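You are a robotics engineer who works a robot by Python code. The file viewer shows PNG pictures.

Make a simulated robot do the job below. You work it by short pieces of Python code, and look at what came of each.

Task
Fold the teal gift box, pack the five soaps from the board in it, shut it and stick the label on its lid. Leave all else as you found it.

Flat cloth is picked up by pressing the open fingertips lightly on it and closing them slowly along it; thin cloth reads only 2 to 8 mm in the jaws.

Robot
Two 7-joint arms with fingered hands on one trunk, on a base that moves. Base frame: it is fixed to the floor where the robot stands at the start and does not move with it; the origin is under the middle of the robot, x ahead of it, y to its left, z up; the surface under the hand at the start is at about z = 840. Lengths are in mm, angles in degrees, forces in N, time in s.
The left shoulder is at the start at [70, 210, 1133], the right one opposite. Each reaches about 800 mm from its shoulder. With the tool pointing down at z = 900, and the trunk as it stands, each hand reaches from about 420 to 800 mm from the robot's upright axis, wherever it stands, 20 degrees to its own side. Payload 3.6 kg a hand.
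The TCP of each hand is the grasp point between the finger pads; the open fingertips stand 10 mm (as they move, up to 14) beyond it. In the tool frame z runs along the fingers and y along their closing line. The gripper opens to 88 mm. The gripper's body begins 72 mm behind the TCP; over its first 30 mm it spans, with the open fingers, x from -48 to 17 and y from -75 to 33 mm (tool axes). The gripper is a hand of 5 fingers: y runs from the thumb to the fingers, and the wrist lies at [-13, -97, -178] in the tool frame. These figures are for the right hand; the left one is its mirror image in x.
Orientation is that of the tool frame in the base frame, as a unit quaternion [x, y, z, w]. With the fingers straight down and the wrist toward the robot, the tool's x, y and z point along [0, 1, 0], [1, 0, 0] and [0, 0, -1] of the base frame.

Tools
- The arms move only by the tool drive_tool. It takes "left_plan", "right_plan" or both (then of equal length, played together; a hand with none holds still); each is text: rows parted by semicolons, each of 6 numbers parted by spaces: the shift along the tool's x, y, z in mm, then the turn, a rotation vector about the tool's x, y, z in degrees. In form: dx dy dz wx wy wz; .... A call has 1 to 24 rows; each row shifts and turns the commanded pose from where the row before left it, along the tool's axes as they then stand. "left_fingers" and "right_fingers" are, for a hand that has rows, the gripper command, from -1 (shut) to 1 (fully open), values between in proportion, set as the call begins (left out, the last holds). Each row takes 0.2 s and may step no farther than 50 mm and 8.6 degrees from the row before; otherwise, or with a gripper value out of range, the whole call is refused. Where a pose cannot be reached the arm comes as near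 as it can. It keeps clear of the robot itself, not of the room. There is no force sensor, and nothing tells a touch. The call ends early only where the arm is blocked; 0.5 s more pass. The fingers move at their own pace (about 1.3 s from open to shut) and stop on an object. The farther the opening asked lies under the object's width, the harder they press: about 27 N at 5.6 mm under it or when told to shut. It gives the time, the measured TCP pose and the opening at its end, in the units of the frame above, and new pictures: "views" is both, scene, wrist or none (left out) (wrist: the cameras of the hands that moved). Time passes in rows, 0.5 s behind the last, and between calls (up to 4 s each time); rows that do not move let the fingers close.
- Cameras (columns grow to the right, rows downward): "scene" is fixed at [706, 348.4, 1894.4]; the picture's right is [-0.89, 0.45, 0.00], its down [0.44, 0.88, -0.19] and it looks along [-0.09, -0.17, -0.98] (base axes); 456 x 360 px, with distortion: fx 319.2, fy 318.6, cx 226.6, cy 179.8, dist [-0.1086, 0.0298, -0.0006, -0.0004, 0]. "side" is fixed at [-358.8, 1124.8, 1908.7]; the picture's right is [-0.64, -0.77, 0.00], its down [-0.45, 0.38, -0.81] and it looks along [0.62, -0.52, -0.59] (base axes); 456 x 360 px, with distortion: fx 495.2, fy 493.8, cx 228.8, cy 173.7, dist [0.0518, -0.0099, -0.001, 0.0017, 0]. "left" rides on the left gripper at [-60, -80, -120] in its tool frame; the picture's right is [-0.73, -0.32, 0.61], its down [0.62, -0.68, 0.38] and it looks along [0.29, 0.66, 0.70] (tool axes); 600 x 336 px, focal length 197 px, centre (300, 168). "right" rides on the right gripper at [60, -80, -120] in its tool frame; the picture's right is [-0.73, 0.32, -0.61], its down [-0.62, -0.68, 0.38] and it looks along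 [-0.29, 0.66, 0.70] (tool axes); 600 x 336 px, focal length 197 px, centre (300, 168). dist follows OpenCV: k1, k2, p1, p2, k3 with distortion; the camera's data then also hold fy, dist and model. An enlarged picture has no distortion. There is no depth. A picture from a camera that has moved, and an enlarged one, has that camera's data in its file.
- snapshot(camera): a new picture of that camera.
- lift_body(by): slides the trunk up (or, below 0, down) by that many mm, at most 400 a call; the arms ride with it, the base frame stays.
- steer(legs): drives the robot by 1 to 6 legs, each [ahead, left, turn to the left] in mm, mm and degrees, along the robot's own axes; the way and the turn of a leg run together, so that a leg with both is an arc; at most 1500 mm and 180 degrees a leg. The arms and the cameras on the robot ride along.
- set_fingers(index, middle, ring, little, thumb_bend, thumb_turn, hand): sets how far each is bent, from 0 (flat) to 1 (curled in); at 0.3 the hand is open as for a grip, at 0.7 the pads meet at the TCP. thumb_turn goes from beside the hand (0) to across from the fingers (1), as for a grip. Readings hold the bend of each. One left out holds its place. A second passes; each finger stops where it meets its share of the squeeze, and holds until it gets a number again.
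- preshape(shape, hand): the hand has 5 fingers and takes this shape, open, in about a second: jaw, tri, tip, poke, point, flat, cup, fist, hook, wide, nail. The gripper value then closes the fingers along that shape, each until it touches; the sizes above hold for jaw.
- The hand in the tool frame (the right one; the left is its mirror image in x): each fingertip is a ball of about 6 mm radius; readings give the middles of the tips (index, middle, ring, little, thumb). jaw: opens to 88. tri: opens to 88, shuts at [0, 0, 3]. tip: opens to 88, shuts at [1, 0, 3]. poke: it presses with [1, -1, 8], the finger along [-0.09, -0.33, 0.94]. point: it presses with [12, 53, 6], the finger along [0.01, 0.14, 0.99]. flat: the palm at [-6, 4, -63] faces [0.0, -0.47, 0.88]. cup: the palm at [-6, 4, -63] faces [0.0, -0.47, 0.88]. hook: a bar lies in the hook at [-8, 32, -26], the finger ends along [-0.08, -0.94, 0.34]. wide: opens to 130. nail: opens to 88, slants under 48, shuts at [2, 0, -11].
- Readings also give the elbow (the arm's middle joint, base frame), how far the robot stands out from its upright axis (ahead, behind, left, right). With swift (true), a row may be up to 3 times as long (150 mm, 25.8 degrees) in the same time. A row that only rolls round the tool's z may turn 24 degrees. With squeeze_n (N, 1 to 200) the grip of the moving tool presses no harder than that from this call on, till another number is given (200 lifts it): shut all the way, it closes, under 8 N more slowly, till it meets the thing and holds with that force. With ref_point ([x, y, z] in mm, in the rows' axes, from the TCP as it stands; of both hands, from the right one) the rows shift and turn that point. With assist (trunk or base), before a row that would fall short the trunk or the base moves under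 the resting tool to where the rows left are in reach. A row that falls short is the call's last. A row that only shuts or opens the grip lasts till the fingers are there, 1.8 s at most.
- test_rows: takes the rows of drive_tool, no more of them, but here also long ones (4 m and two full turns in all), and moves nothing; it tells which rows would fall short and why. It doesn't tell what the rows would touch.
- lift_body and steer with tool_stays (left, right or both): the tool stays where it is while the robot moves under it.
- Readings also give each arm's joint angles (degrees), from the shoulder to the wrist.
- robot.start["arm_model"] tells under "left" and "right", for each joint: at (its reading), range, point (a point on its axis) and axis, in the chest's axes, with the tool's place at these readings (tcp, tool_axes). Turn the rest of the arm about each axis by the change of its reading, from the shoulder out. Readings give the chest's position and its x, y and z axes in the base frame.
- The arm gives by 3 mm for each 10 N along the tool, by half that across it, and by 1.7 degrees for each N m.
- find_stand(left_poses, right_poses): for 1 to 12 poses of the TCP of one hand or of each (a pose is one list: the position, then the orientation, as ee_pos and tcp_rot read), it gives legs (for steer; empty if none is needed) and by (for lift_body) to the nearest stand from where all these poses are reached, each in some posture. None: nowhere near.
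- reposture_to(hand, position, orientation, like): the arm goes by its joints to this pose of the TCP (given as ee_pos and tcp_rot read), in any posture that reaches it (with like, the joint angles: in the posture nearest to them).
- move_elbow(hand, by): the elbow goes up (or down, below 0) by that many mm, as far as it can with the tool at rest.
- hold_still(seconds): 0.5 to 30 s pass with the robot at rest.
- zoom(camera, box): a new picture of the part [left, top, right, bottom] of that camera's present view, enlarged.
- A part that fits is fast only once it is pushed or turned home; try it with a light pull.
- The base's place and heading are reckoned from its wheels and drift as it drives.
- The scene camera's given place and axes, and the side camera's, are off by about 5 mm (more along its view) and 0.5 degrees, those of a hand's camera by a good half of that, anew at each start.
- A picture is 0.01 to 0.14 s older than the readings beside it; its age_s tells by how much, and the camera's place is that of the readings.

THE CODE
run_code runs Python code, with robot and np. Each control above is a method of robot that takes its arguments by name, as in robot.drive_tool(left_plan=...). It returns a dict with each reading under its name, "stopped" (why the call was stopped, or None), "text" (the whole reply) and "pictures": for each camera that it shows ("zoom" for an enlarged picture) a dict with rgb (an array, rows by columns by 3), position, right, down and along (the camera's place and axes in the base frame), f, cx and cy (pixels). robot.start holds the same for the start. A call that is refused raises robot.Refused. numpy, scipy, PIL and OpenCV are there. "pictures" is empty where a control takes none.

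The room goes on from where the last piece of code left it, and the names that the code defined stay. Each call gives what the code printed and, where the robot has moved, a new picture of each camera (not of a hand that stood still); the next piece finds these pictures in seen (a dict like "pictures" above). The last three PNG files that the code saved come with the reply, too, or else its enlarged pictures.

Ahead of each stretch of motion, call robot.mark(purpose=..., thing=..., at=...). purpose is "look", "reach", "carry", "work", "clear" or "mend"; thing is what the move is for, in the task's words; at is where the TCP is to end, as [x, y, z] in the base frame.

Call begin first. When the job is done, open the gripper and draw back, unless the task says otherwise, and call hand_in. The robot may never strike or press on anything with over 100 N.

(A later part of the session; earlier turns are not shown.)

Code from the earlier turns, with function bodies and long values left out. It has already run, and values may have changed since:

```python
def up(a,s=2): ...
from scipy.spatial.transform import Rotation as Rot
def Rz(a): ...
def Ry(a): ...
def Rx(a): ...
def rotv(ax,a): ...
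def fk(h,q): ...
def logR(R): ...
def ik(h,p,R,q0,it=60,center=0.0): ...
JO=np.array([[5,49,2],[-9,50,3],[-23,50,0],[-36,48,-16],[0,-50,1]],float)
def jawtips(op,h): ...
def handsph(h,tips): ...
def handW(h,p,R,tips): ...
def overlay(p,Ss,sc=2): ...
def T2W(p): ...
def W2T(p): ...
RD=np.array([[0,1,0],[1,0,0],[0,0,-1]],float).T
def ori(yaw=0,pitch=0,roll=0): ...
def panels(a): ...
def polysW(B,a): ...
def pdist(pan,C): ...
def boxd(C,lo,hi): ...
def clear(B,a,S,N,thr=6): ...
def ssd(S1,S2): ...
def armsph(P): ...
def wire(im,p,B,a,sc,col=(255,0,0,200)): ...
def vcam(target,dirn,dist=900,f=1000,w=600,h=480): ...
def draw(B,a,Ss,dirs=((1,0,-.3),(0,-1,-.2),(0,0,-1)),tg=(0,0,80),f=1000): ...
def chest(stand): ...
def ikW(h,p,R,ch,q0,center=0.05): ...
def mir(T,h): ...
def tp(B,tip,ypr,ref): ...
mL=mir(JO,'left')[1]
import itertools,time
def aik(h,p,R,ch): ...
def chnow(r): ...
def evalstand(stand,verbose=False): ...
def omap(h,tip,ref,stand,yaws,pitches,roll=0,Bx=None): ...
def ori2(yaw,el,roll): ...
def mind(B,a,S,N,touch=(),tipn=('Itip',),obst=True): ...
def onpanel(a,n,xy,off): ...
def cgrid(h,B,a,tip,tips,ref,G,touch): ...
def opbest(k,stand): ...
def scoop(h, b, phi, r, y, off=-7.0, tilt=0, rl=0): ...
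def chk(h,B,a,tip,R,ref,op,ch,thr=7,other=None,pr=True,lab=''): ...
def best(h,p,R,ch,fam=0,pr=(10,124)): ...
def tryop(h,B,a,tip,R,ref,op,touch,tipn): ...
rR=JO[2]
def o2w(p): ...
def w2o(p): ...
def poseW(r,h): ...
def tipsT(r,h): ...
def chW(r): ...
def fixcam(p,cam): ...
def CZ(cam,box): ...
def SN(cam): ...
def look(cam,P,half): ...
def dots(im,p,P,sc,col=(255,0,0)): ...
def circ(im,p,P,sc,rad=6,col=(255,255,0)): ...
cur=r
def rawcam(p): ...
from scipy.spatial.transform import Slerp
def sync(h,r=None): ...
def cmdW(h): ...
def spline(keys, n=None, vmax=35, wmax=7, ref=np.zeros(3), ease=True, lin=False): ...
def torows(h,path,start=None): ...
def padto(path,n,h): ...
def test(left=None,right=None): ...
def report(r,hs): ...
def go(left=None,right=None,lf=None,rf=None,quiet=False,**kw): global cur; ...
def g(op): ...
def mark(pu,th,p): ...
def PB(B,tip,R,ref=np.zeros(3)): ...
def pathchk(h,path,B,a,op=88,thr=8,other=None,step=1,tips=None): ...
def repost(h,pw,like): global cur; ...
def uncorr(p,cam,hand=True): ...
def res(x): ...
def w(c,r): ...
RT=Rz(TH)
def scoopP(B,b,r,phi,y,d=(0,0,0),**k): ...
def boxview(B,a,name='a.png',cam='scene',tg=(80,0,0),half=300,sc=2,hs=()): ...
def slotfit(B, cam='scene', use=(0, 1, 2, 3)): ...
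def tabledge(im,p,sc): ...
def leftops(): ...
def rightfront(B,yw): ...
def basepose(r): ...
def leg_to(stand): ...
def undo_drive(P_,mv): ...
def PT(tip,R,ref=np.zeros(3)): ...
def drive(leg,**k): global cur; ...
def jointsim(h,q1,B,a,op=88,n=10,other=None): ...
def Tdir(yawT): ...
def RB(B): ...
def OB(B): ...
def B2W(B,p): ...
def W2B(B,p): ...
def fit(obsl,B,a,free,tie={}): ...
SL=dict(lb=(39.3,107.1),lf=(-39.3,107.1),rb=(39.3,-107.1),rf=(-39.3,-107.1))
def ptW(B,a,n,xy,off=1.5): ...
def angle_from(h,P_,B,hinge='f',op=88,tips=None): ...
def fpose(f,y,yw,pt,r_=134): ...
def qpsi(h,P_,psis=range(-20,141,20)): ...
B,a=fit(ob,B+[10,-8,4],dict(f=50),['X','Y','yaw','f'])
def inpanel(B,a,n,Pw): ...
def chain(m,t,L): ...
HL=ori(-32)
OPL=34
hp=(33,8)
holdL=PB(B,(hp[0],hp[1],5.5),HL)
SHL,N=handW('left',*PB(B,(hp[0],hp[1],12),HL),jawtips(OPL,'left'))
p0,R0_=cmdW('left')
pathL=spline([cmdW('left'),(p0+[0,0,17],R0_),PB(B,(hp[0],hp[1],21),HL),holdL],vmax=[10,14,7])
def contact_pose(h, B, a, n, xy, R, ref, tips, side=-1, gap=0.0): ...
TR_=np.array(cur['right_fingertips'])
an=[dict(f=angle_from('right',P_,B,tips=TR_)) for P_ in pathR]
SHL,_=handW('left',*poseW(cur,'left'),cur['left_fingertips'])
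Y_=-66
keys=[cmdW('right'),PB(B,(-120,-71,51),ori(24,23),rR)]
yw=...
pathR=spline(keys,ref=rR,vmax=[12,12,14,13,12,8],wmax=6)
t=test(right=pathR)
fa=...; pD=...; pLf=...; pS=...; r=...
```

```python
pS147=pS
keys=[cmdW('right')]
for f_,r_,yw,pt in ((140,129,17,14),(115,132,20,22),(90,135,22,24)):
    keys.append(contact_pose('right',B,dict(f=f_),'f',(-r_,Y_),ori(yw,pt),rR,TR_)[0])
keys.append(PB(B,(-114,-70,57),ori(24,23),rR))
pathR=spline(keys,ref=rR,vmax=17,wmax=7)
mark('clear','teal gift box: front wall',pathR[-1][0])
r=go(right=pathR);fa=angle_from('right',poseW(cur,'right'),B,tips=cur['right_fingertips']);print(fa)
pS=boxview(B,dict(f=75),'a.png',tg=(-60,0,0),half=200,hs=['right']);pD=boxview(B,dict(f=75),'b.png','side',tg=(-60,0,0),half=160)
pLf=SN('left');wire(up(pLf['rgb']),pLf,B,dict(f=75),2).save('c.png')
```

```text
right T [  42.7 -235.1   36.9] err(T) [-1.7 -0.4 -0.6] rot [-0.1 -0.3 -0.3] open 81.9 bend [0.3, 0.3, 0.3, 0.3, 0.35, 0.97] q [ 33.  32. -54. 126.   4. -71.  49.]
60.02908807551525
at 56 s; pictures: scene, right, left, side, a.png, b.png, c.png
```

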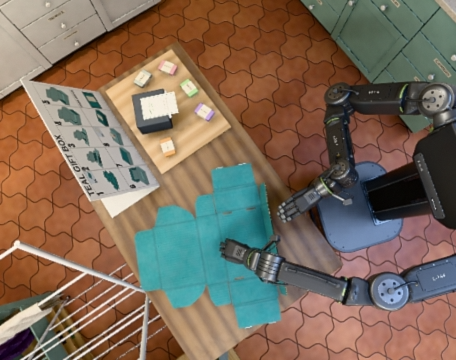

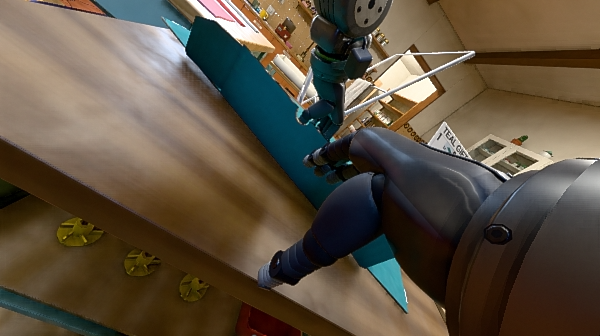

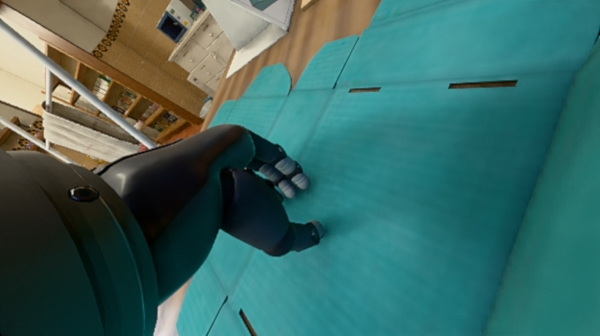

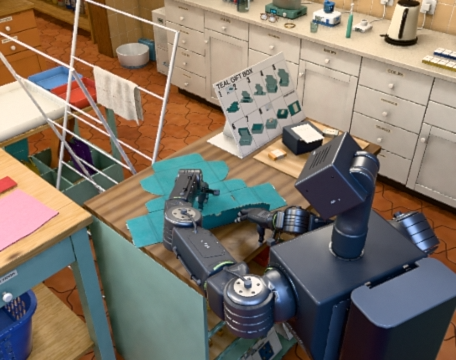

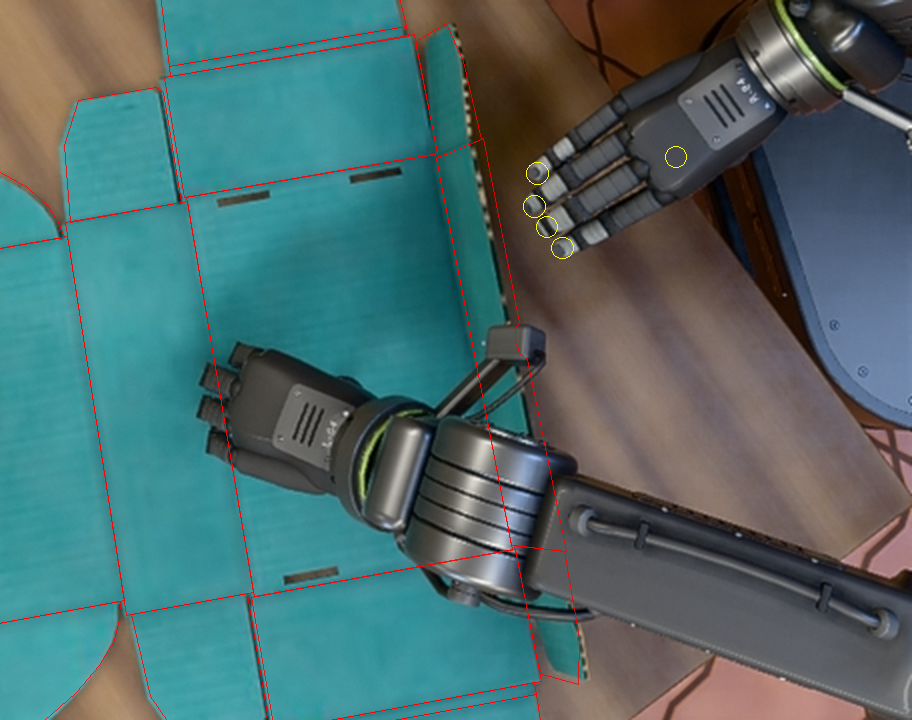

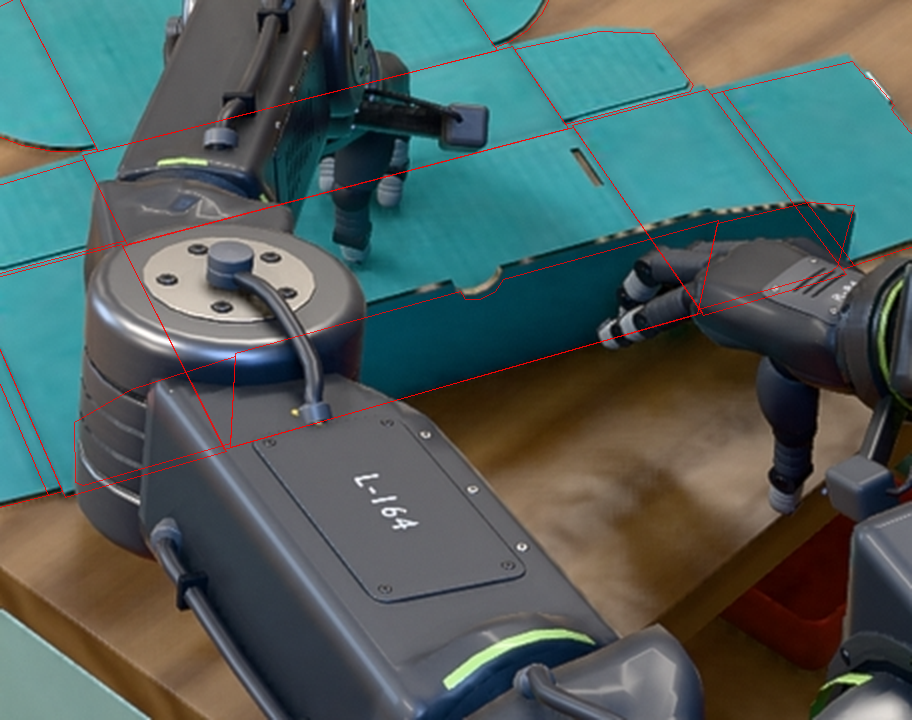

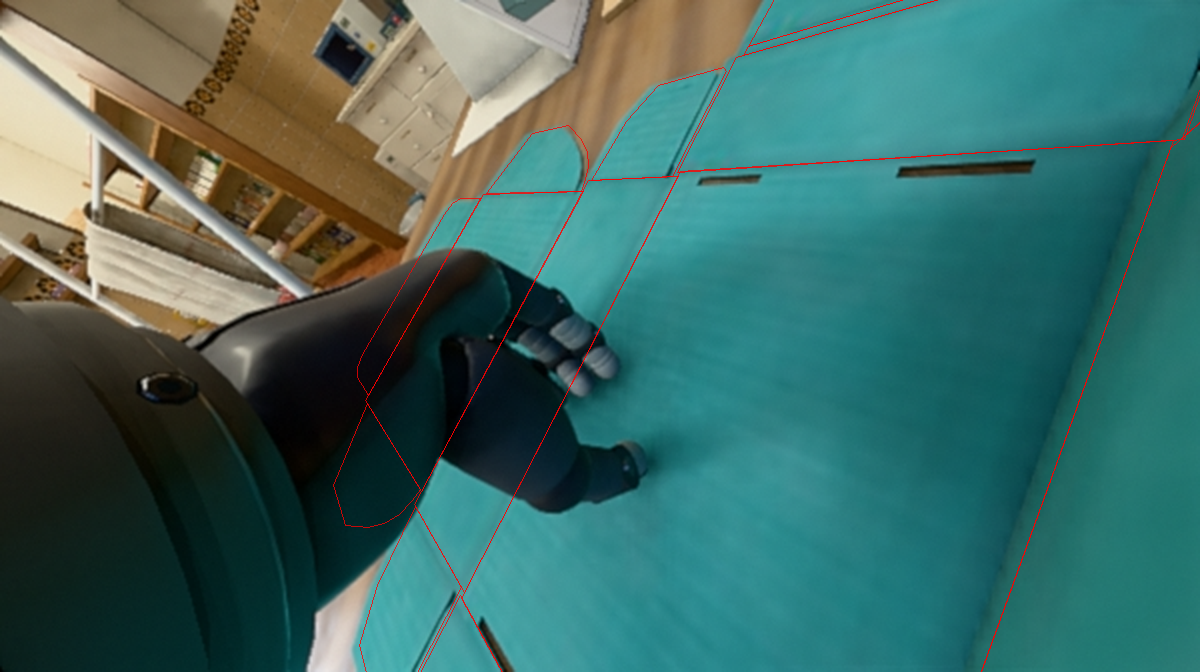

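```python
B,a=fit([(pD,2,'f',(-145.5,10),(454,283)),(pD,2,'f',(-145.5,-10),(502,267)),(pS,2,'f',(-145.5,-111),(474,142)),(pS,2,'fr',(-127.5,-180.5),(451,26)),(pS,2,'fl',(-127.5,180.5),(583,678)),
 (pS,2,'base',SL['rb'],(243,198)),(pS,2,'base',SL['rf'],(375,175)),(pS,2,'base',SL['lb'],(311,575))],B,dict(f=79),['X','Y','yaw','f','fl','fr'])
B1=np.array([80,-102,0.]);ch=chW(cur)
def bmax(S,af=dict(f=80,fl=-5,fr=-5)):
    for b in range(100,156,3):
        pn=panels(dict(af,b=b))
        if min((pdist(pn[n],S[:,:3])-S[:,3]).min() for n in('b','l','t','gl','gr','bl','br'))<4:return b-3
    return 155
rng=np.random.default_rng(0);out=[];pf_=panels(dict(f=80,fl=-5,fr=-5));t0=time.time()
while time.time()-t0<70:
    op=rng.choice([20,50,88]);yw=rng.uniform(30,130);pt=rng.uniform(-10,45);rl=rng.uniform(-70,10);R=ori(yw,pt,rl)
    S,N=handsph('right',jawtips(op,'right'));S=S.copy();S[:,:3]=S[:,:3]@R.T
    i=(S[:,2]-S[:,3]).argmin()
    if 'tip' not in N[i] or N[i]=='Ltip':continue
    for _ in range(6):
        c_=np.array([rng.uniform(-45,20),rng.uniform(-80,20),3+S[i,3]]);S2=S.copy();S2[:,:3]+=c_-S[i,:3]
        if min((pdist(pf_[n],S2[:,:3])-S2[:,3]).min() for n in('f','fr'))<4:continue
        b=bmax(S2)
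        if b>=121:out.append((b,N[i],c_[:2].round().tolist(),int(op),round(yw),round(pt),round(rl),round(best('right',*PB(B1,c_-S[i,:3],R),ch)[0])))
out.sort(reverse=True)
for o in [o for o in out if o[-1]>5][:14]:print(o)
print();[print(o) for o in [o for o in out if o[-1]>5 and o[2][1]>-25][:10]];
```

```text
fit [ 224.8 -242.9  -24.5] {'f': 76.7, 'fl': -7.0, 'fr': -6.9} res [1.  1.7 1.4 1.5 1.9 0.4 0.4 0.6]
(130, 'Ttip', [-44.0, -74.0], 20, 99, 43, -17, 21)
(130, 'Itip', [2.0, -68.0], 88, 102, 1, -53, 47)
(130, 'Itip', [-3.0, -61.0], 88, 99, -1, -50, 42)
(130, 'Itip', [-4.0, -71.0], 88, 102, 1, -53, 45)
(127, 'Ttip', [-6.0, -75.0], 88, 90, 7, -39, 40)
(127, 'Ttip', [-35.0, -76.0], 50, 111, 42, -29, 18)
(127, 'Ttip', [-41.0, -62.0], 20, 100, 28, -20, 32)
(127, 'Itip', [8.0, -68.0], 88, 104, -1, -56, 48)
(127, 'Itip', [6.0, -73.0], 88, 90, -9, -53, 36)
(127, 'Itip', [4.0, -75.0], 50, 103, -6, -53, 43)
(127, 'Itip', [-3.0, -16.0], 88, 79, -1, -37, 34)
(127, 'Itip', [-5.0, -49.0], 88, 107, -10, -56, 42)
(127, 'Itip', [-6.0, -39.0], 88, 120, -1, -62, 33)
(127, 'Itip', [-6.0, -44.0], 50, 126, -7, -65, 27)

(127, 'Itip', [-3.0, -16.0], 88, 79, -1, -37, 34)
(127, 'Itip', [-17.0, -20.0], 88, 96, -6, -41, 38)
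(127, 'Itip', [-24.0, 6.0], 20, 36, 1, -19, 27)
(124, 'Ttip', [-4.0, -20.0], 50, 90, 16, -36, 43)
(124, 'Ttip', [-13.0, 2.0], 88, 85, 5, -35, 40)
(124, 'Ttip', [-20.0, 15.0], 88, 92, 23, -30, 45)
(124, 'Ttip', [-23.0, -1.0], 50, 73, 7, -27, 39)
(124, 'Ttip', [-24.0, 12.0], 20, 31, 7, -33, 13)
(124, 'Ttip', [-24.0, 9.0], 20, 32, 18, -16, 25)
(124, 'Ttip', [-26.0, -12.0], 20, 38, 16, -23, 25)
at 56 s; pictures: none, as the robot has not moved
```

```python
B1=np.array([56,-102,0.]);ch=chW(cur)
def wallgrip(Bx,h,y,roll,f=77,r_=120,yw=0):
    return PB(Bx,onpanel(dict(f=f),'f',(-r_,y),0),Rz(yw)@Ry(-(90-f))@Rx(roll)@RD)
for h,ys,rolls in(('left',(30,60,90),(0,-15,-30,-45)),('right',(-30,-60,-90),(0,15,30,45))):
    for y in ys:
        print(h,y,[[round(best(h,*wallgrip(Bx,h,y,rl),ch)[0]) for Bx in(B,(B+B1)/2,B1)] for rl in rolls])
print(Rx(-30)@RD@np.array([13,-97,-178]))
HR=ori(80,-1,-34)
for Bx in(B1,):
    P_=PB(Bx,(-3,-10,9),HR,JO[0]);print(best('right',*P_,ch));qpsi('right',P_,range(40,141,20))
qpsi('right',cmdW('right'),range(40,141,20))
```

```text
left 30 [[24, 3, -17], [35, 13, -14], [41, 13, -8], [46, 15, -6]]
left 60 [[25, 5, -18], [36, 11, -15], [41, 11, -11], [47, 14, -8]]
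left 90 [[27, 6, -19], [39, 9, -13], [42, 10, -13], [48, 14, -9]]
right -30 [[17, 12, 7], [25, 22, 9], [35, 23, 10], [41, 26, 14]]
right -60 [[18, 14, 9], [25, 21, 8], [36, 22, 10], [39, 25, 15]]
right -90 [[18, 16, 7], [27, 19, 7], [35, 21, 10], [38, 26, 16]]
[-97.  100.3 147.7]
(np.float64(31.201312377041347), array([ 60. ,  32.4, -78.3, 112.8,  50.9, -48.9, -30.2]), array([225.8,  92.5, 999. ]), np.float64(72.0))
40 [([34, 20, -48, 113, 45, -69, -51], 11), ([34, 20, -48, 113, -135, 69, 129], 11)]
60 [([49, 29, -66, 113, 50, -57, -38], 24), ([49, 29, -66, 113, -130, 57, 142], 24)]
80 [([68, 33, -87, 113, 51, -44, -24], 31), ([68, 33, -87, 113, -129, 44, 156], 16)]
100 [([87, 31, -109, 113, 47, -31, -6], 31), ([87, 31, -109, 113, -133, 31, 174], -2)]
120 [([103, 23, -128, 113, 28, -20, 26], 18), ([103, 23, -128, 113, -152, 20, -154], 12)]
140 [([115, 11, -143, 113, -13, -17, 81], 3), ([115, 11, -143, 113, 167, 17, -99], -2)]
40 [([26, 27, -46, 125, 3, -72, 40], 9)]
60 [([42, 36, -65, 125, 5, -70, 59], 10)]
80 [([64, 40, -88, 125, 7, -68, 78], 12), ([64, 40, -88, 125, -173, 68, -102], -8)]
100 [([86, 37, -112, 125, 8, -66, 98], 15), ([86, 37, -112, 125, -172, 66, -82], -7)]
120 [([103, 28, -132, 125, 8, -63, 117], 15), ([103, 28, -132, 125, -172, 63, -63], -7)]
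140 [([116, 15, -146, 125, 7, -61, 138], 0), ([116, 15, -146, 125, -173, 61, -42], -8)]
at 56 s; pictures: none, as the robot has not moved
```

```python
lib13=r'''
def earpose(h,wall,ang,e,rho,r_,slope,psi,op,tilt=None):
    # sideways jaw; front ear: middle fingertip on its outer face; back ear: thumb tip
    s=1 if h=='left' else -1;n=wall+('l' if s>0 else 'r');sx=-1 if wall=='f' else 1
    a={wall:ang,n:e};tips=jawtips(op,h);ref=tips[1] if wall=='f' else tips[4]
    tl=(90-ang) if tilt is None else tilt
    R=Ry(sx*tl)@Rz(s*psi)@Rx(-s*(90-slope))@RD
    return onpanel(a,n,(sx*(74+r_),s*(111+rho)),-8.),R,ref
'''
open('lib13.py','w').write(lib13);exec(lib13)
B1=np.array([100,-102,0.]);ch=chW(cur)
A1=dict(f=77,b=63,fl=-7,fr=-7)
for b,r_,phi,y in ((0,120,30,128),(20,110,22,112),(45,85,5,100),(70,68,-15,100),(90,60,-25,100),(130,60,-28,100)):
    tip,R=scoop('left',b,phi,r_,y,off=-7.5);chk('left',B1,dict(A1,b=b),tip,R,mL,88,ch,lab='b%d'%b)
for e,rho,psi,op in ((-7,52,-10,88),(45,52,-10,80),(90,50,0,70),(130,48,0,50),(165,47,0,18)):
    tip,R,ref=earpose('left','b',63,e,rho,45,22,psi,op,tilt=12);chk('left',B1,dict(A1,bl=e),tip,R,ref,op,ch,lab='bl%d'%e)
for e,rho,psi,op in ((-7,52,25,70),(45,52,20,70),(90,50,5,60),(130,48,0,42),(165,47,0,15)):
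    tip,R,ref=earpose('left','f',77,e,rho,42,22,psi,op);chk('left',B1,dict(A1,bl=88,fl=e),tip,R,ref,op,ch,lab='fl%d'%e)
for y in (30,0,-30):print(y,[[round(best('right',*wallgrip(Bx,'right',y,rl),ch)[0]) for Bx in(B,(B+B1)/2,B1)] for rl in (15,30,45)])
```

```text
b0 [194. 128.  -7.] m 33 [ 19.  35.  -9.  65. 130. -48.  83.] 44.0 ['gl:Itip 1', 'il:flange 1'] 
b20 [180. 112.  31.] m 22 [  61.   55.  -99.   60. -141.  -59.   21.] 112.0 ['l:Rtip 4', 'bl:palm 4', 'gl:Itip 0'] 
b45 [139. 100.  56.] m 12 [  70.   54. -108.   59. -152.  -69.    6.] 116.0 ['b:Rtip 2', 'l:Itip 0', 'bl:palm 5', 'gl:Itip 0'] 
b70 [104. 100.  62.] m 15 [ 46.  59. -53.  71. 149. -66.  16.] 80.0 ['b:Mtip 0', 'l:Itip 0', 'bl:Rtip 3', 'gl:Itip 2'] 
b90 [ 82. 100.  61.] m 27 [ 38.  66. -45.  89. 133. -54.  12.] 80.0 ['b:Itip -0', 'l:Itip -0', 'bl:Rtip 2', 'gl:Itip 3'] 
b130 [ 41. 100.  52.] m 32 [ -6.  48.   2. 112.  97. -47.  -5.] 56.0 ['b:Itip -1', 'l:Itip -1', 'bl:Rtip 2', 'gl:Itip 3'] 
bl-7 [107. 162.  35.] m 36 [ 35.  55. -39.  70. 128. -43.  11.] 72.0 ['bl:Ttip -0'] 
bl45 [ 67. 153.  56.] m 43 [ 22.  60. -28.  87. 119. -38.  23.] 72.0 ['bl:Ttip -1'] 
bl90 [ 50. 119.  64.] m 40 [  8.  49.  -8. 104.  79. -40.  56.] 56.0 ['bl:Ttip -1'] 
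bl130 [57. 86. 61.] m 39 [ 11.  45. -11. 105.  71. -41.  62.] 52.0 ['bl:Ttip -0', 'gl:palm -1'] 
bl165 [77. 68. 51.] m 41 [ 14.  44. -16. 103.  68. -39.  64.] 52.0 ['b:Itip 1', 'l:Iprox 7', 'bl:Ttip -0', 'gl:palm -10'] 
fl-7 [-97. 162.  39.] m 1 [-50. -13.  15. 143.  76. -25.  -3.] 12.0 ['fl:Mmid -4'] 
fl45 [-53. 153.  49.] m 3 [-38.  -8.  19. 141.  64. -34.  14.] 12.0 ['fl:Itip -3'] 
fl90 [-35. 119.  54.] m 8 [-25.  -2.  22. 136.  67. -51.  14.] 12.0 ['fl:Itip -4'] 
fl130 [-43.  86.  52.] m 9 [-23.   2.  17. 135.  64. -51.  16.] 12.0 ['f:Tmid 0', 'fl:Itip -3'] 
fl165 [-64.  68.  47.] m 8 [-24.   4.  11. 136.  60. -46.  19.] 12.0 ['f:Tbase -1', 'fl:Itip -1'] 
30 [[24, 23, 21], [32, 31, 21], [43, 33, 24]]
0 [[24, 23, 19], [33, 29, 20], [43, 32, 23]]
-30 [[25, 24, 18], [35, 28, 19], [41, 31, 23]]
at 56 s; pictures: none, as the robot has not moved
```

```python
def slerp(Ra,Rb,u): return Slerp([0,1],Rot.from_matrix([Ra,Rb]))(u).as_matrix()
def toolshift(P_,d): return (P_[0]+P_[1]@np.array(d,float),P_[1])
gR=wallgrip(B,'right',12,30,f=a['f'],r_=118)
up_=RB(B)@np.array([-np.cos(np.radians(a['f'])),0,np.sin(np.radians(a['f']))])
p0,R0_=cmdW('right')
k1=(p0+RB(B)@np.array([-2,8,38]),slerp(R0_,gR[1],.3));k2=(gR[0]+up_*62+RB(B)@np.array([-6,-30,0]),slerp(R0_,gR[1],.85));k3=(gR[0]+up_*38+RB(B)@np.array([0,-14,0]),gR[1])
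pathR=spline([cmdW('right'),k1,k2,k3,gR],vmax=[20,28,18,14])
Lpre=scoopP(B1,0,125,30,130,d=(-42,78,-16),tilt=-4)
p0,R0_=cmdW('left')
l1=(p0+RT@np.array([0,6,45]),R0_);l2=(T2W((235,-110,135)),slerp(R0_,Lpre[1],.15));l3=(T2W((215,90,130)),slerp(R0_,Lpre[1],.55))
pathL=spline([cmdW('left'),l1,l2,l3],vmax=[25,45,45]);print(len(pathL),len(pathR))
n=max(len(pathL),len(pathR)+3);pathL=spline([cmdW('left'),l1,l2,l3],vmax=[25,45,45],n=n);pathR=[cmdW('right')]*3+spline([cmdW('right'),k1,k2,k3,gR],vmax=[20,28,18,14],n=n-3)
opR=[max(44,82-12*i) for i in range(n)]
pathchk('right',pathR,B,a,op=opR,thr=10);pathchk('left',pathL,B,a,op=60,thr=15)
print([round(ssd(handW('left',*pl_,jawtips(60,'left'))[0],handW('right',*pr_,jawtips(50,'right'))[0])) for pl_,pr_ in zip(pathL,pathR)])
test(left=pathL,right=pathR)
test(left=pathL[1::2]+spline([l3,(Lpre[0]+RT@np.array([-5,25,45]),slerp(l3[1],Lpre[1],.8)),Lpre]));
```

```text
19 10
0 [-168.  -67.   37.] m 17 116.0 [] 
1 [-168.  -67.   37.] m 17 116.0 [] 
2 [-168.  -67.   37.] m 17 116.0 [] 
3 [-168.  -66.   48.] m 18 116.0 [] 
4 [-169.  -64.   59.] m 17 112.0 [] 
5 [-169.  -61.   70.] m 17 108.0 [] 
6 [-169.  -58.   78.] m 16 104.0 [] 
7 [-159.  -51.   87.] m 19 104.0 [] 
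8 [-141.  -41.   95.] m 23 108.0 [] 
9 [-121.  -29.  101.] m 28 112.0 [] 
10 [-106.  -20.  105.] m 29 112.0 [] 
11 [-100.  -13.  101.] m 30 108.0 [] 
12 [-95.  -6.  90.] m 31 108.0 [] 
13 [-92.  -1.  80.] m 32 108.0 [] 
14 [-90.   3.  72.] m 32 108.0 [] 
15 [-87.   6.  64.] m 33 108.0 [] 
16 [-86.   9.  57.] m 32 108.0 [] 
17 [-85.  11.  50.] m 32 104.0 [] 
18 [-84.  12.  44.] m 32 104.0 ['f:palm 5'] 
0 [30.  9. 22.] m 32 88.0 ['base:Mtip 10', 'b:Mtip 12', 'table:Mtip 13'] 
1 [29. 11. 40.] m 33 88.0 [] 
2 [27. 16. 59.] m 35 96.0 [] 
3 [15. 35. 82.] m 38 108.0 [] 
4 [ -5.  64. 106.] m 37 108.0 [] 
5 [-27.  97. 126.] m 36 108.0 [] 
6 [-45. 124. 135.] m 34 104.0 [] 
7 [-58. 145. 135.] m 34 104.0 [] 
8 [-70. 165. 135.] m 32 104.0 [] 
9 [-82. 185. 135.] m 30 100.0 [] 
10 [-94. 204. 135.] m 27 96.0 [] 
11 [-105.  221.  135.] m 26 96.0 [] 
12 [-114.  238.  134.] m 23 96.0 [] 
13 [-123.  252.  134.] m 22 92.0 [] 
14 [-130.  265.  133.] m 21 92.0 [] 
15 [-136.  276.  133.] m 18 88.0 [] 
16 [-141.  286.  132.] m 18 88.0 [] 
17 [-144.  293.  131.] m 17 88.0 [] 
18 [-147.  299.  130.] m 16 84.0 [] 
[85, 97, 113, 132, 154, 167, 182, 188, 186, 187, 194, 206, 220, 233, 245, 256, 262, 266, 270]
every row is in reach
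left fingertips at the last pose, as now bent (base frame): [[616.0, 707.0, 963.0], [611.0, 711.0, 951.0], [606.0, 717.0, 939.0], [606.0, 730.0, 930.0], [580.0, 720.0, 979.0]]
right fingertips at the last pose, as now bent (base frame): [[623.0, 416.0, 896.0], [622.0, 404.0, 889.0], [619.0, 391.0, 885.0], [610.0, 373.0, 891.0], [529.0, 438.0, 872.0]]
every row is in reach
left fingertips at the last pose, as now bent (base frame): [[639.0, 759.0, 843.0], [628.0, 750.0, 842.0], [616.0, 742.0, 840.0], [601.0, 742.0, 833.0], [619.0, 772.0, 877.0]]
at 56 s; pictures: scene, side
```

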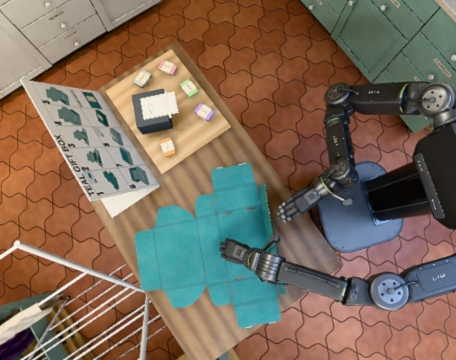

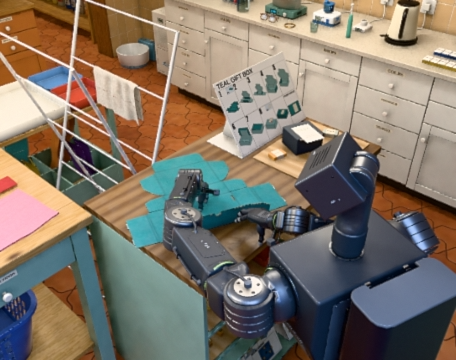

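```python
gR=wallgrip(B,'right',12,30,f=a['f'],r_=121)
n=14;pathL=spline([cmdW('left'),l1,l2,l3],vmax=[25,45,45],n=n);pathR=spline([cmdW('right'),k1,k2,k3,gR],vmax=[20,28,18,14],n=n)
def rowsok(h,path):
    P_=[cmdW(h)]+path;return max(np.linalg.norm(b[0]-a_[0]) for a_,b in zip(P_,P_[1:])),max(np.degrees(np.linalg.norm(logR(a_[1].T@b[1]))) for a_,b in zip(P_,P_[1:]))
print(rowsok('left',pathL),rowsok('right',pathR))
while rowsok('left',pathL)[0]>49 or rowsok('left',pathL)[1]>8.5 or rowsok('right',pathR)[1]>8.5:
    n+=1;pathL=spline([cmdW('left'),l1,l2,l3],vmax=[25,45,45],n=n);pathR=spline([cmdW('right'),k1,k2,k3,gR],vmax=[20,28,18,14],n=n)
mark('reach','teal gift box: front wall',gR[0])
r=go(left=pathL,right=pathR,rf=g(40))
pS=boxview(B,a,'a.png',tg=(-60,0,30),half=120,hs=['right'])
pRf=SN('right');circ(wire(up(pRf['rgb']),pRf,B,a,2),pRf,tipsT(cur,'right'),2).save('b.png');print(inpanel(B,a,'f',tipsT(cur,'right')))
```

```text
(np.float64(59.46093827374246), np.float64(10.634177241726336)) (np.float64(26.96805967444759), np.float64(5.004984225383844))
left T [216.3  89.6 130.8] err(T) [ 1.3 -0.4  0.8] rot [ 0.2 -0.1  0.1] open 32.4 bend [0.54, 0.55, 0.54, 0.55, 0.56, 1.0] q [ 67.  70. -77.  72. 152. -61.  23.]
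right T [ 150.8 -195.8   45.4] err(T) [-1.9  1.1 -1.9] rot [-0.1 -0.2  0.1] open 39.8 bend [0.52, 0.52, 0.52, 0.52, 0.52, 1.0] q [ 37.  14. -45. 102.  11. -65.  65.]
[[-120.1   17.6   23.8]
 [-112.6    5.5   23.6]
 [-108.3   -7.3   24.7]
 [-110.8  -22.6   25.4]
 [-116.9   13.9  -29.4]]
at 61 s; pictures: scene, right, left, side, a.png, b.png
```

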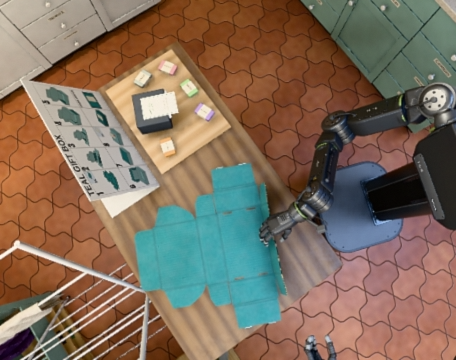

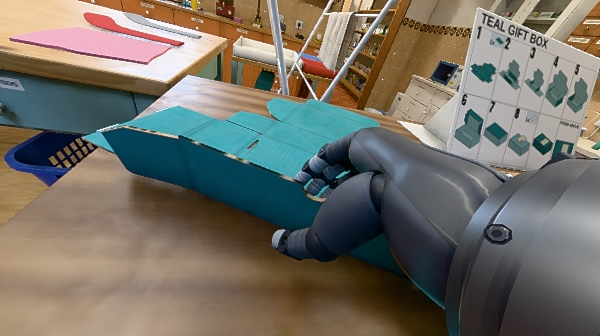

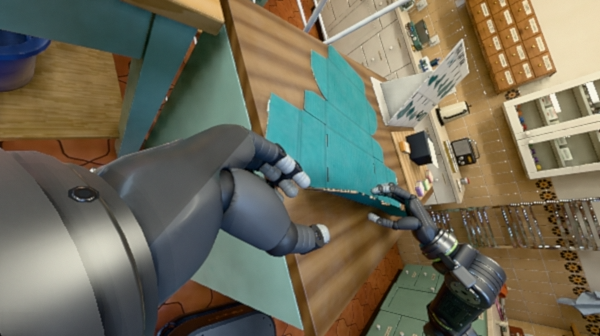

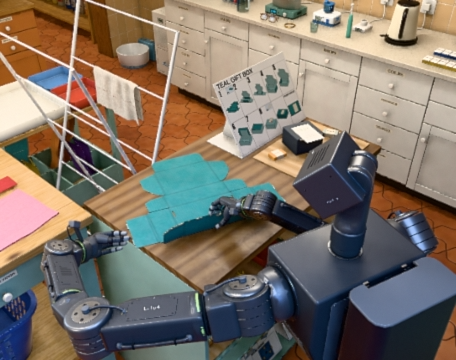

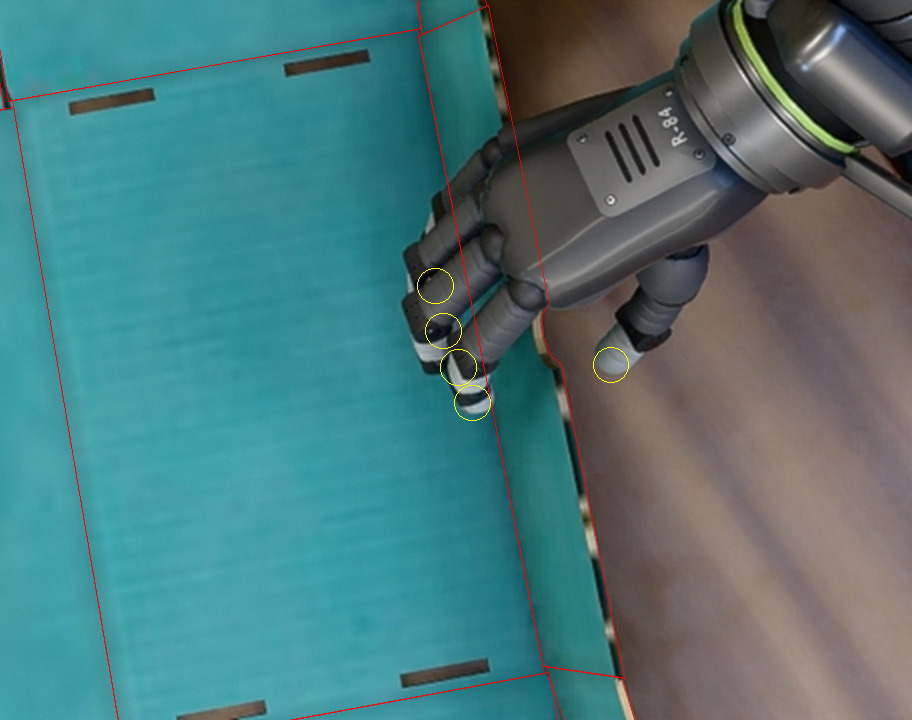

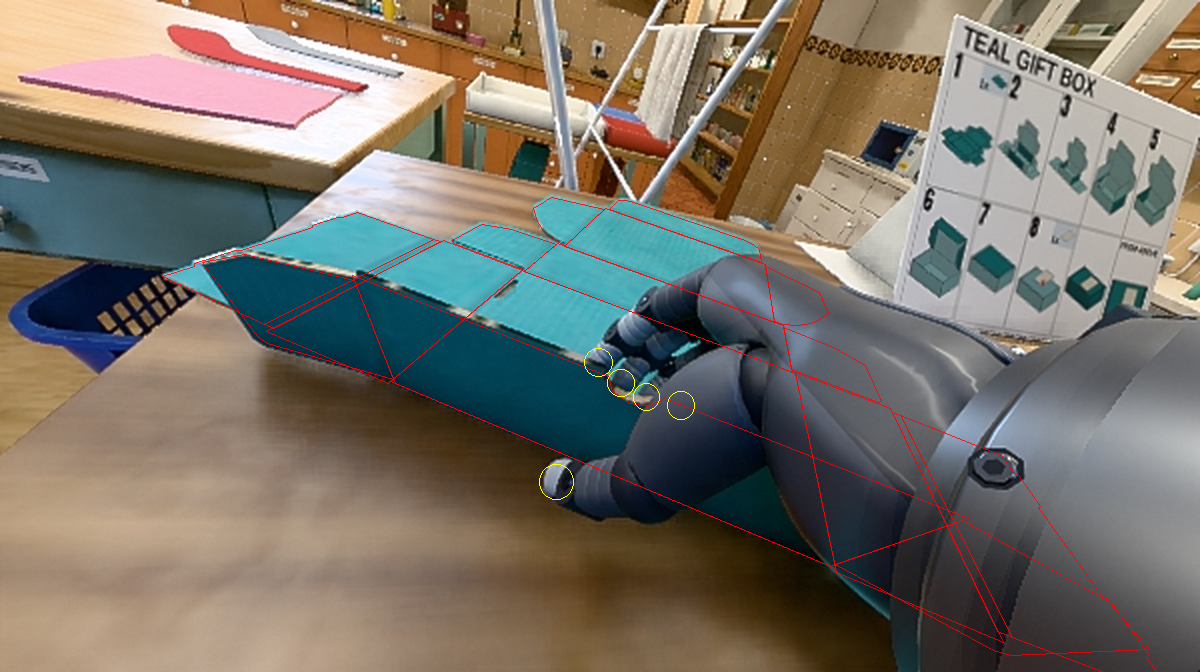

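```python
mark('carry','teal gift box',wallgrip(B1,'right',12,30,f=a['f'],r_=121)[0])
r=go(right=[cmdW('right')],rf=-1)
print(r['right_fingertips'])
def carry(P_,Ba,Bb,n):
    pb=W2B(Ba,P_[0]);Rb=RB(Ba).T@P_[1]
    return [PB(Ba+(Bb-Ba)*(0.5*u+0.5*(3*u*u-2*u**3)),pb,Rb) for u in np.arange(1,n+1)/n]
pathR=carry(cmdW('right'),B,B1,14)
pathL=spline([cmdW('left'),(Lpre[0]+RT@np.array([-5,25,45]),slerp(l3[1],Lpre[1],.8)),Lpre],n=14)
print(rowsok('left',pathL),rowsok('right',pathR))
t=test(left=pathL,right=pathR)
if 'every row' in t['text'] and r['right_opening']<6:
    r=go(left=pathL,right=pathR,lf=1)
    pS=boxview(B1,a,'a.png',tg=(60,0,0),half=300,hs=['left','right'])
```

```text
right T [ 150.9 -195.5   45.4] err(T) [-1.7  1.4 -1.9] rot [-0.2 -0.1  0.1] open 0.0 bend [0.7, 0.71, 0.7, 0.7, 0.7, 1.0] q [ 37.  14. -45. 102.  11. -65.  65.]
[[4.6, 3.2, 3.8], [-8.8, 4.8, 2.3], [-23.2, 6.1, -0.3], [-37.2, 4.1, -9.1], [-0.2, -6.6, 2.7]]
(np.float64(18.41191899871069), np.float64(6.3595695850814415)) (np.float64(15.532142229928374), np.float64(2.1757611443139635))
every row is in reach
left fingertips at the last pose, as now bent (base frame): [[639.0, 758.0, 842.0], [628.0, 750.0, 842.0], [616.0, 742.0, 840.0], [601.0, 742.0, 833.0], [619.0, 775.0, 882.0]]
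right fingertips at the last pose, as now bent (base frame): [[425.0, 518.0, 887.0], [430.0, 505.0, 882.0], [433.0, 491.0, 878.0], [433.0, 475.0, 878.0], [417.0, 511.0, 884.0]]
left T [251.7 135.3  18.7] err(T) [ 1.3 -0.  -0.1] rot [-0.  -0.1  0.1] open 81.4 bend [0.31, 0.3, 0.3, 0.3, 0.35, 0.97] q [ 11.  54. -21.  70. 158. -45.  70.]
right T [ 13.6 -90.3  46.8] err(T) [-1.6 -0.3 -0.5] rot [-0.1 -0.  -0.1] open 0.0 bend [0.68, 0.71, 0.71, 0.72, 0.72, 1.0] q [ 29.  20. -54. 125.  19. -67.  58.]
at 67 s; pictures: scene, right, left, side, a.png
```

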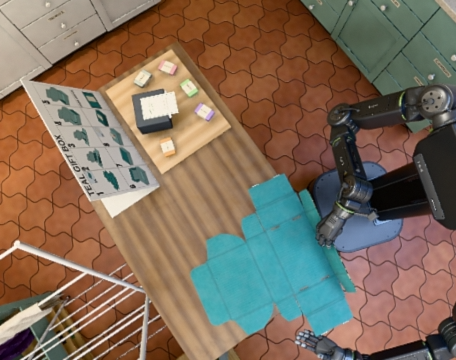

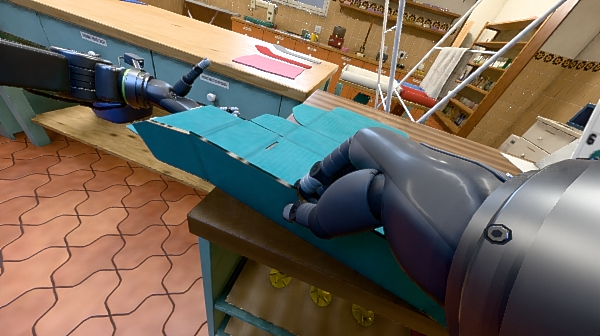

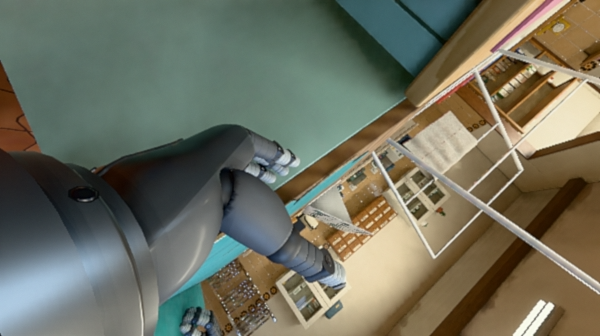

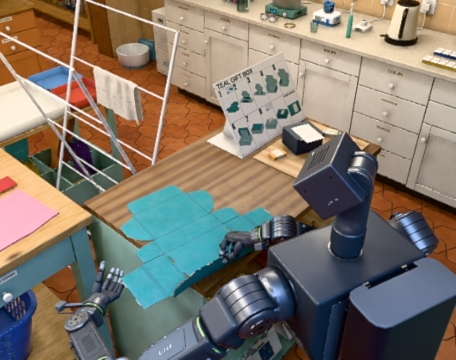

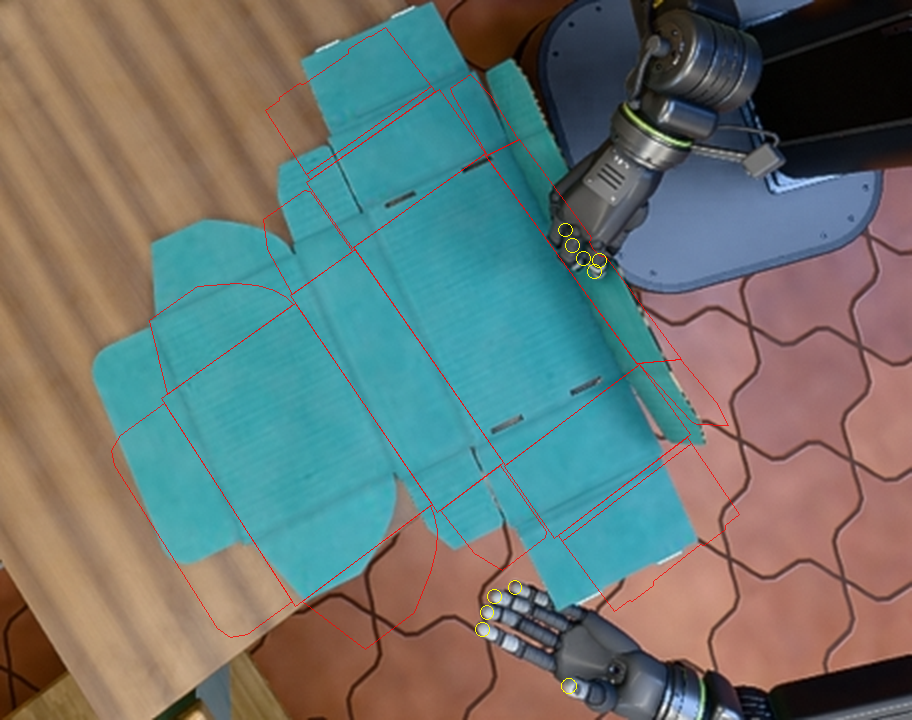

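```python
B,_=fit([(pS,2,'base',SL['rb'],(400,200)),(pS,2,'base',SL['rf'],(476,164)),(pS,2,'base',SL['lb'],(507,424)),(pS,2,'base',SL['lf'],(586,387))],B1,a,['X','Y','yaw'])
S,N=handW('left',*poseW(cur,'left'),cur['left_fingertips']);print(clear(B,a,S,N,30))
pathR=carry(cmdW('right'),B,B1+[0,1,0.7],6)
print(W2T(pathR[-1][0]),W2T(cmdW('right')[0]))
r=go(right=pathR)
B=slotfit(B1)
S,N=handW('left',*poseW(cur,'left'),cur['left_fingertips']);print(clear(B,a,S,N,30))
pS=boxview(B,a,'a.png',tg=(60,0,0),half=300,hs=['left','right'])
```

```text
fit [  95.2 -113.8  -10.1] {} res [0.3 0.7 0.5 0.8]
['il:palm 27']
[ 16.9 -92.6  47.2] [ 15.2 -90.   47.2]
right T [ 15.1 -92.   45.3] err(T) [-1.9  0.6 -2. ] rot [-0.1 -0.  -0.5] open 0.0 bend [0.67, 0.71, 0.72, 0.72, 0.72, 1.0] q [ 34.  24. -54. 121.  34. -59.  47.]
fit [  98.2 -109.6   -5.2] {} res [0.1 0.2 0.2 0.3]
['il:palm 22']
at 73 s; pictures: scene, right, side, a.png
```

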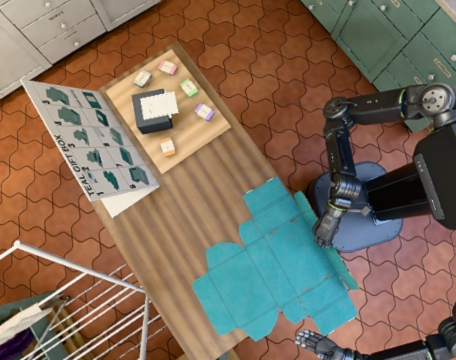

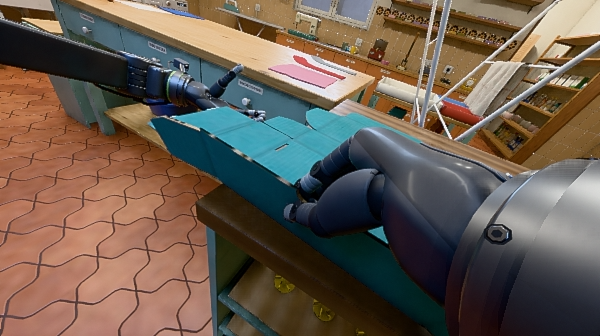

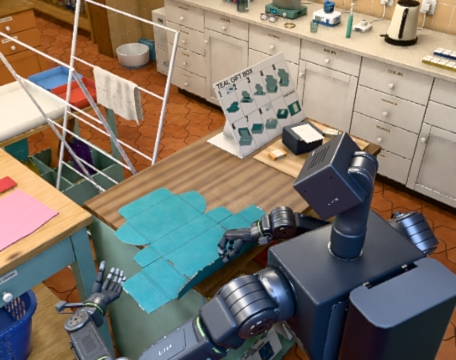

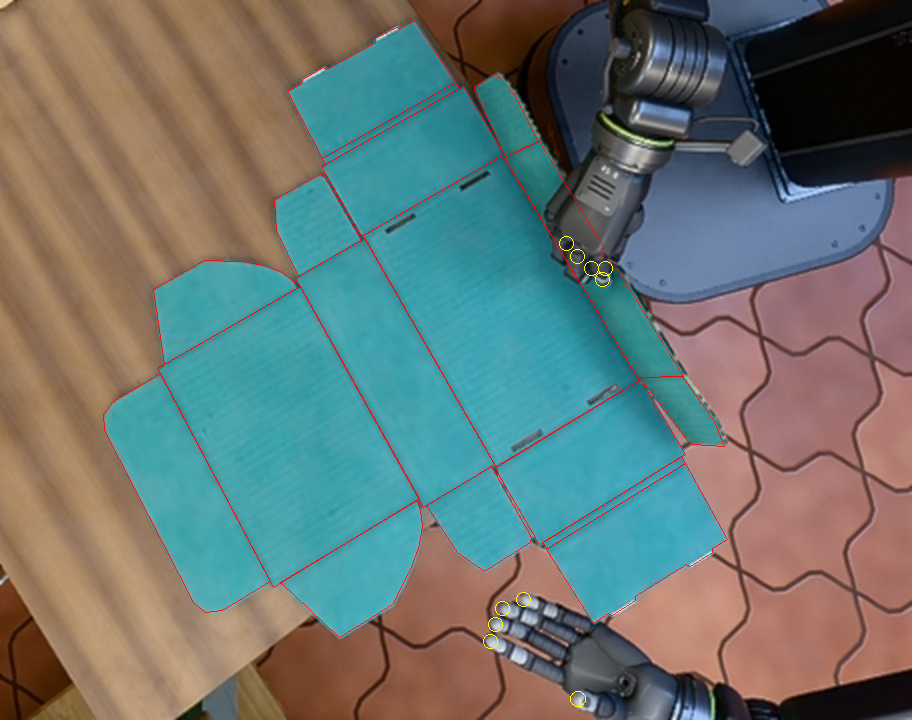

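```python
a=dict(f=77,fl=-7,fr=-7)
TRo_=np.array([[4.9,49.3,2.5],[-8.6,50.1,2.2],[-23.2,50.3,.5],[-36.4,47.7,-16.3],[0.3,-50.2,1.2]])
for ix,iy,yw,rl in ((-3,10,80,-37),(-5,0,85,-40),(0,0,90,-45),(-10,10,85,-36),(-5,-10,92,-45)):
    HR=ori(yw,1.8,rl);P_=PB(B,(ix,iy,9),HR,TRo_[0]);S,N=handW('right',*P_,TRo_)
    print((ix,iy,yw,rl),round(best('right',*P_,chW(cur))[0]),W2B(B,P_[0]+P_[1]@TRo_[4]),clear(B,a,S,N,12),[(b,clear(B,dict(b=b),S,N,1)) for b in(124,130)])
TL_=np.array(cur['left_fingertips']);print(TL_)
```

```text
(-3, 10, 80, -37) 37 [-17.4 -88.6   9.7] ['base:Ttip -0', 'f:ring 5', 'table:Ttip 3'] [(124, ['base:Ttip -0']), (130, ['base:Ttip -0', 'l:palm -1', 't:wrist -3'])]
(-5, 0, 85, -40) 37 [-11.  -99.4   9.8] ['base:Ttip -0', 'f:palm 3', 'fr:ring 5', 'sr:Ttip 8', 'table:Ttip 3'] [(124, ['base:Ttip -0']), (130, ['base:Ttip -0'])]
(0, 0, 90, -45) 39 [  2.3 -99.6  10. ] ['base:Itip 0', 'f:ring -2', 'fr:ring 4', 'sr:Ttip 8', 'table:Itip 3'] [(124, ['base:Itip 0']), (130, ['base:Itip 0'])]
(-10, 10, 85, -36) 38 [-15.7 -89.4   9.6] ['base:Ttip -0', 'f:palm 7', 'table:Ttip 3'] [(124, ['base:Ttip -0']), (130, ['base:Ttip -0', 'l:wrist 0', 't:wrist -3'])]
(-5, -10, 92, -45) 39 [   0.8 -109.4   10. ] ['base:Itip 0', 'f:ring -2', 'fr:ring 0', 'sr:Ttip 1', 'table:Itip 3'] [(124, ['base:Itip 0', 'sr:Ttip 1']), (130, ['base:Itip 0', 'sr:Ttip 1'])]
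[[ -5.2  47.5   3.5]
 [  8.7  49.7   3.1]
 [ 23.3  50.3   1.4]
 [ 36.7  48.1 -16.2]
 [  0.3 -49.5   1. ]]
at 73 s; pictures: none, as the robot has not moved
```

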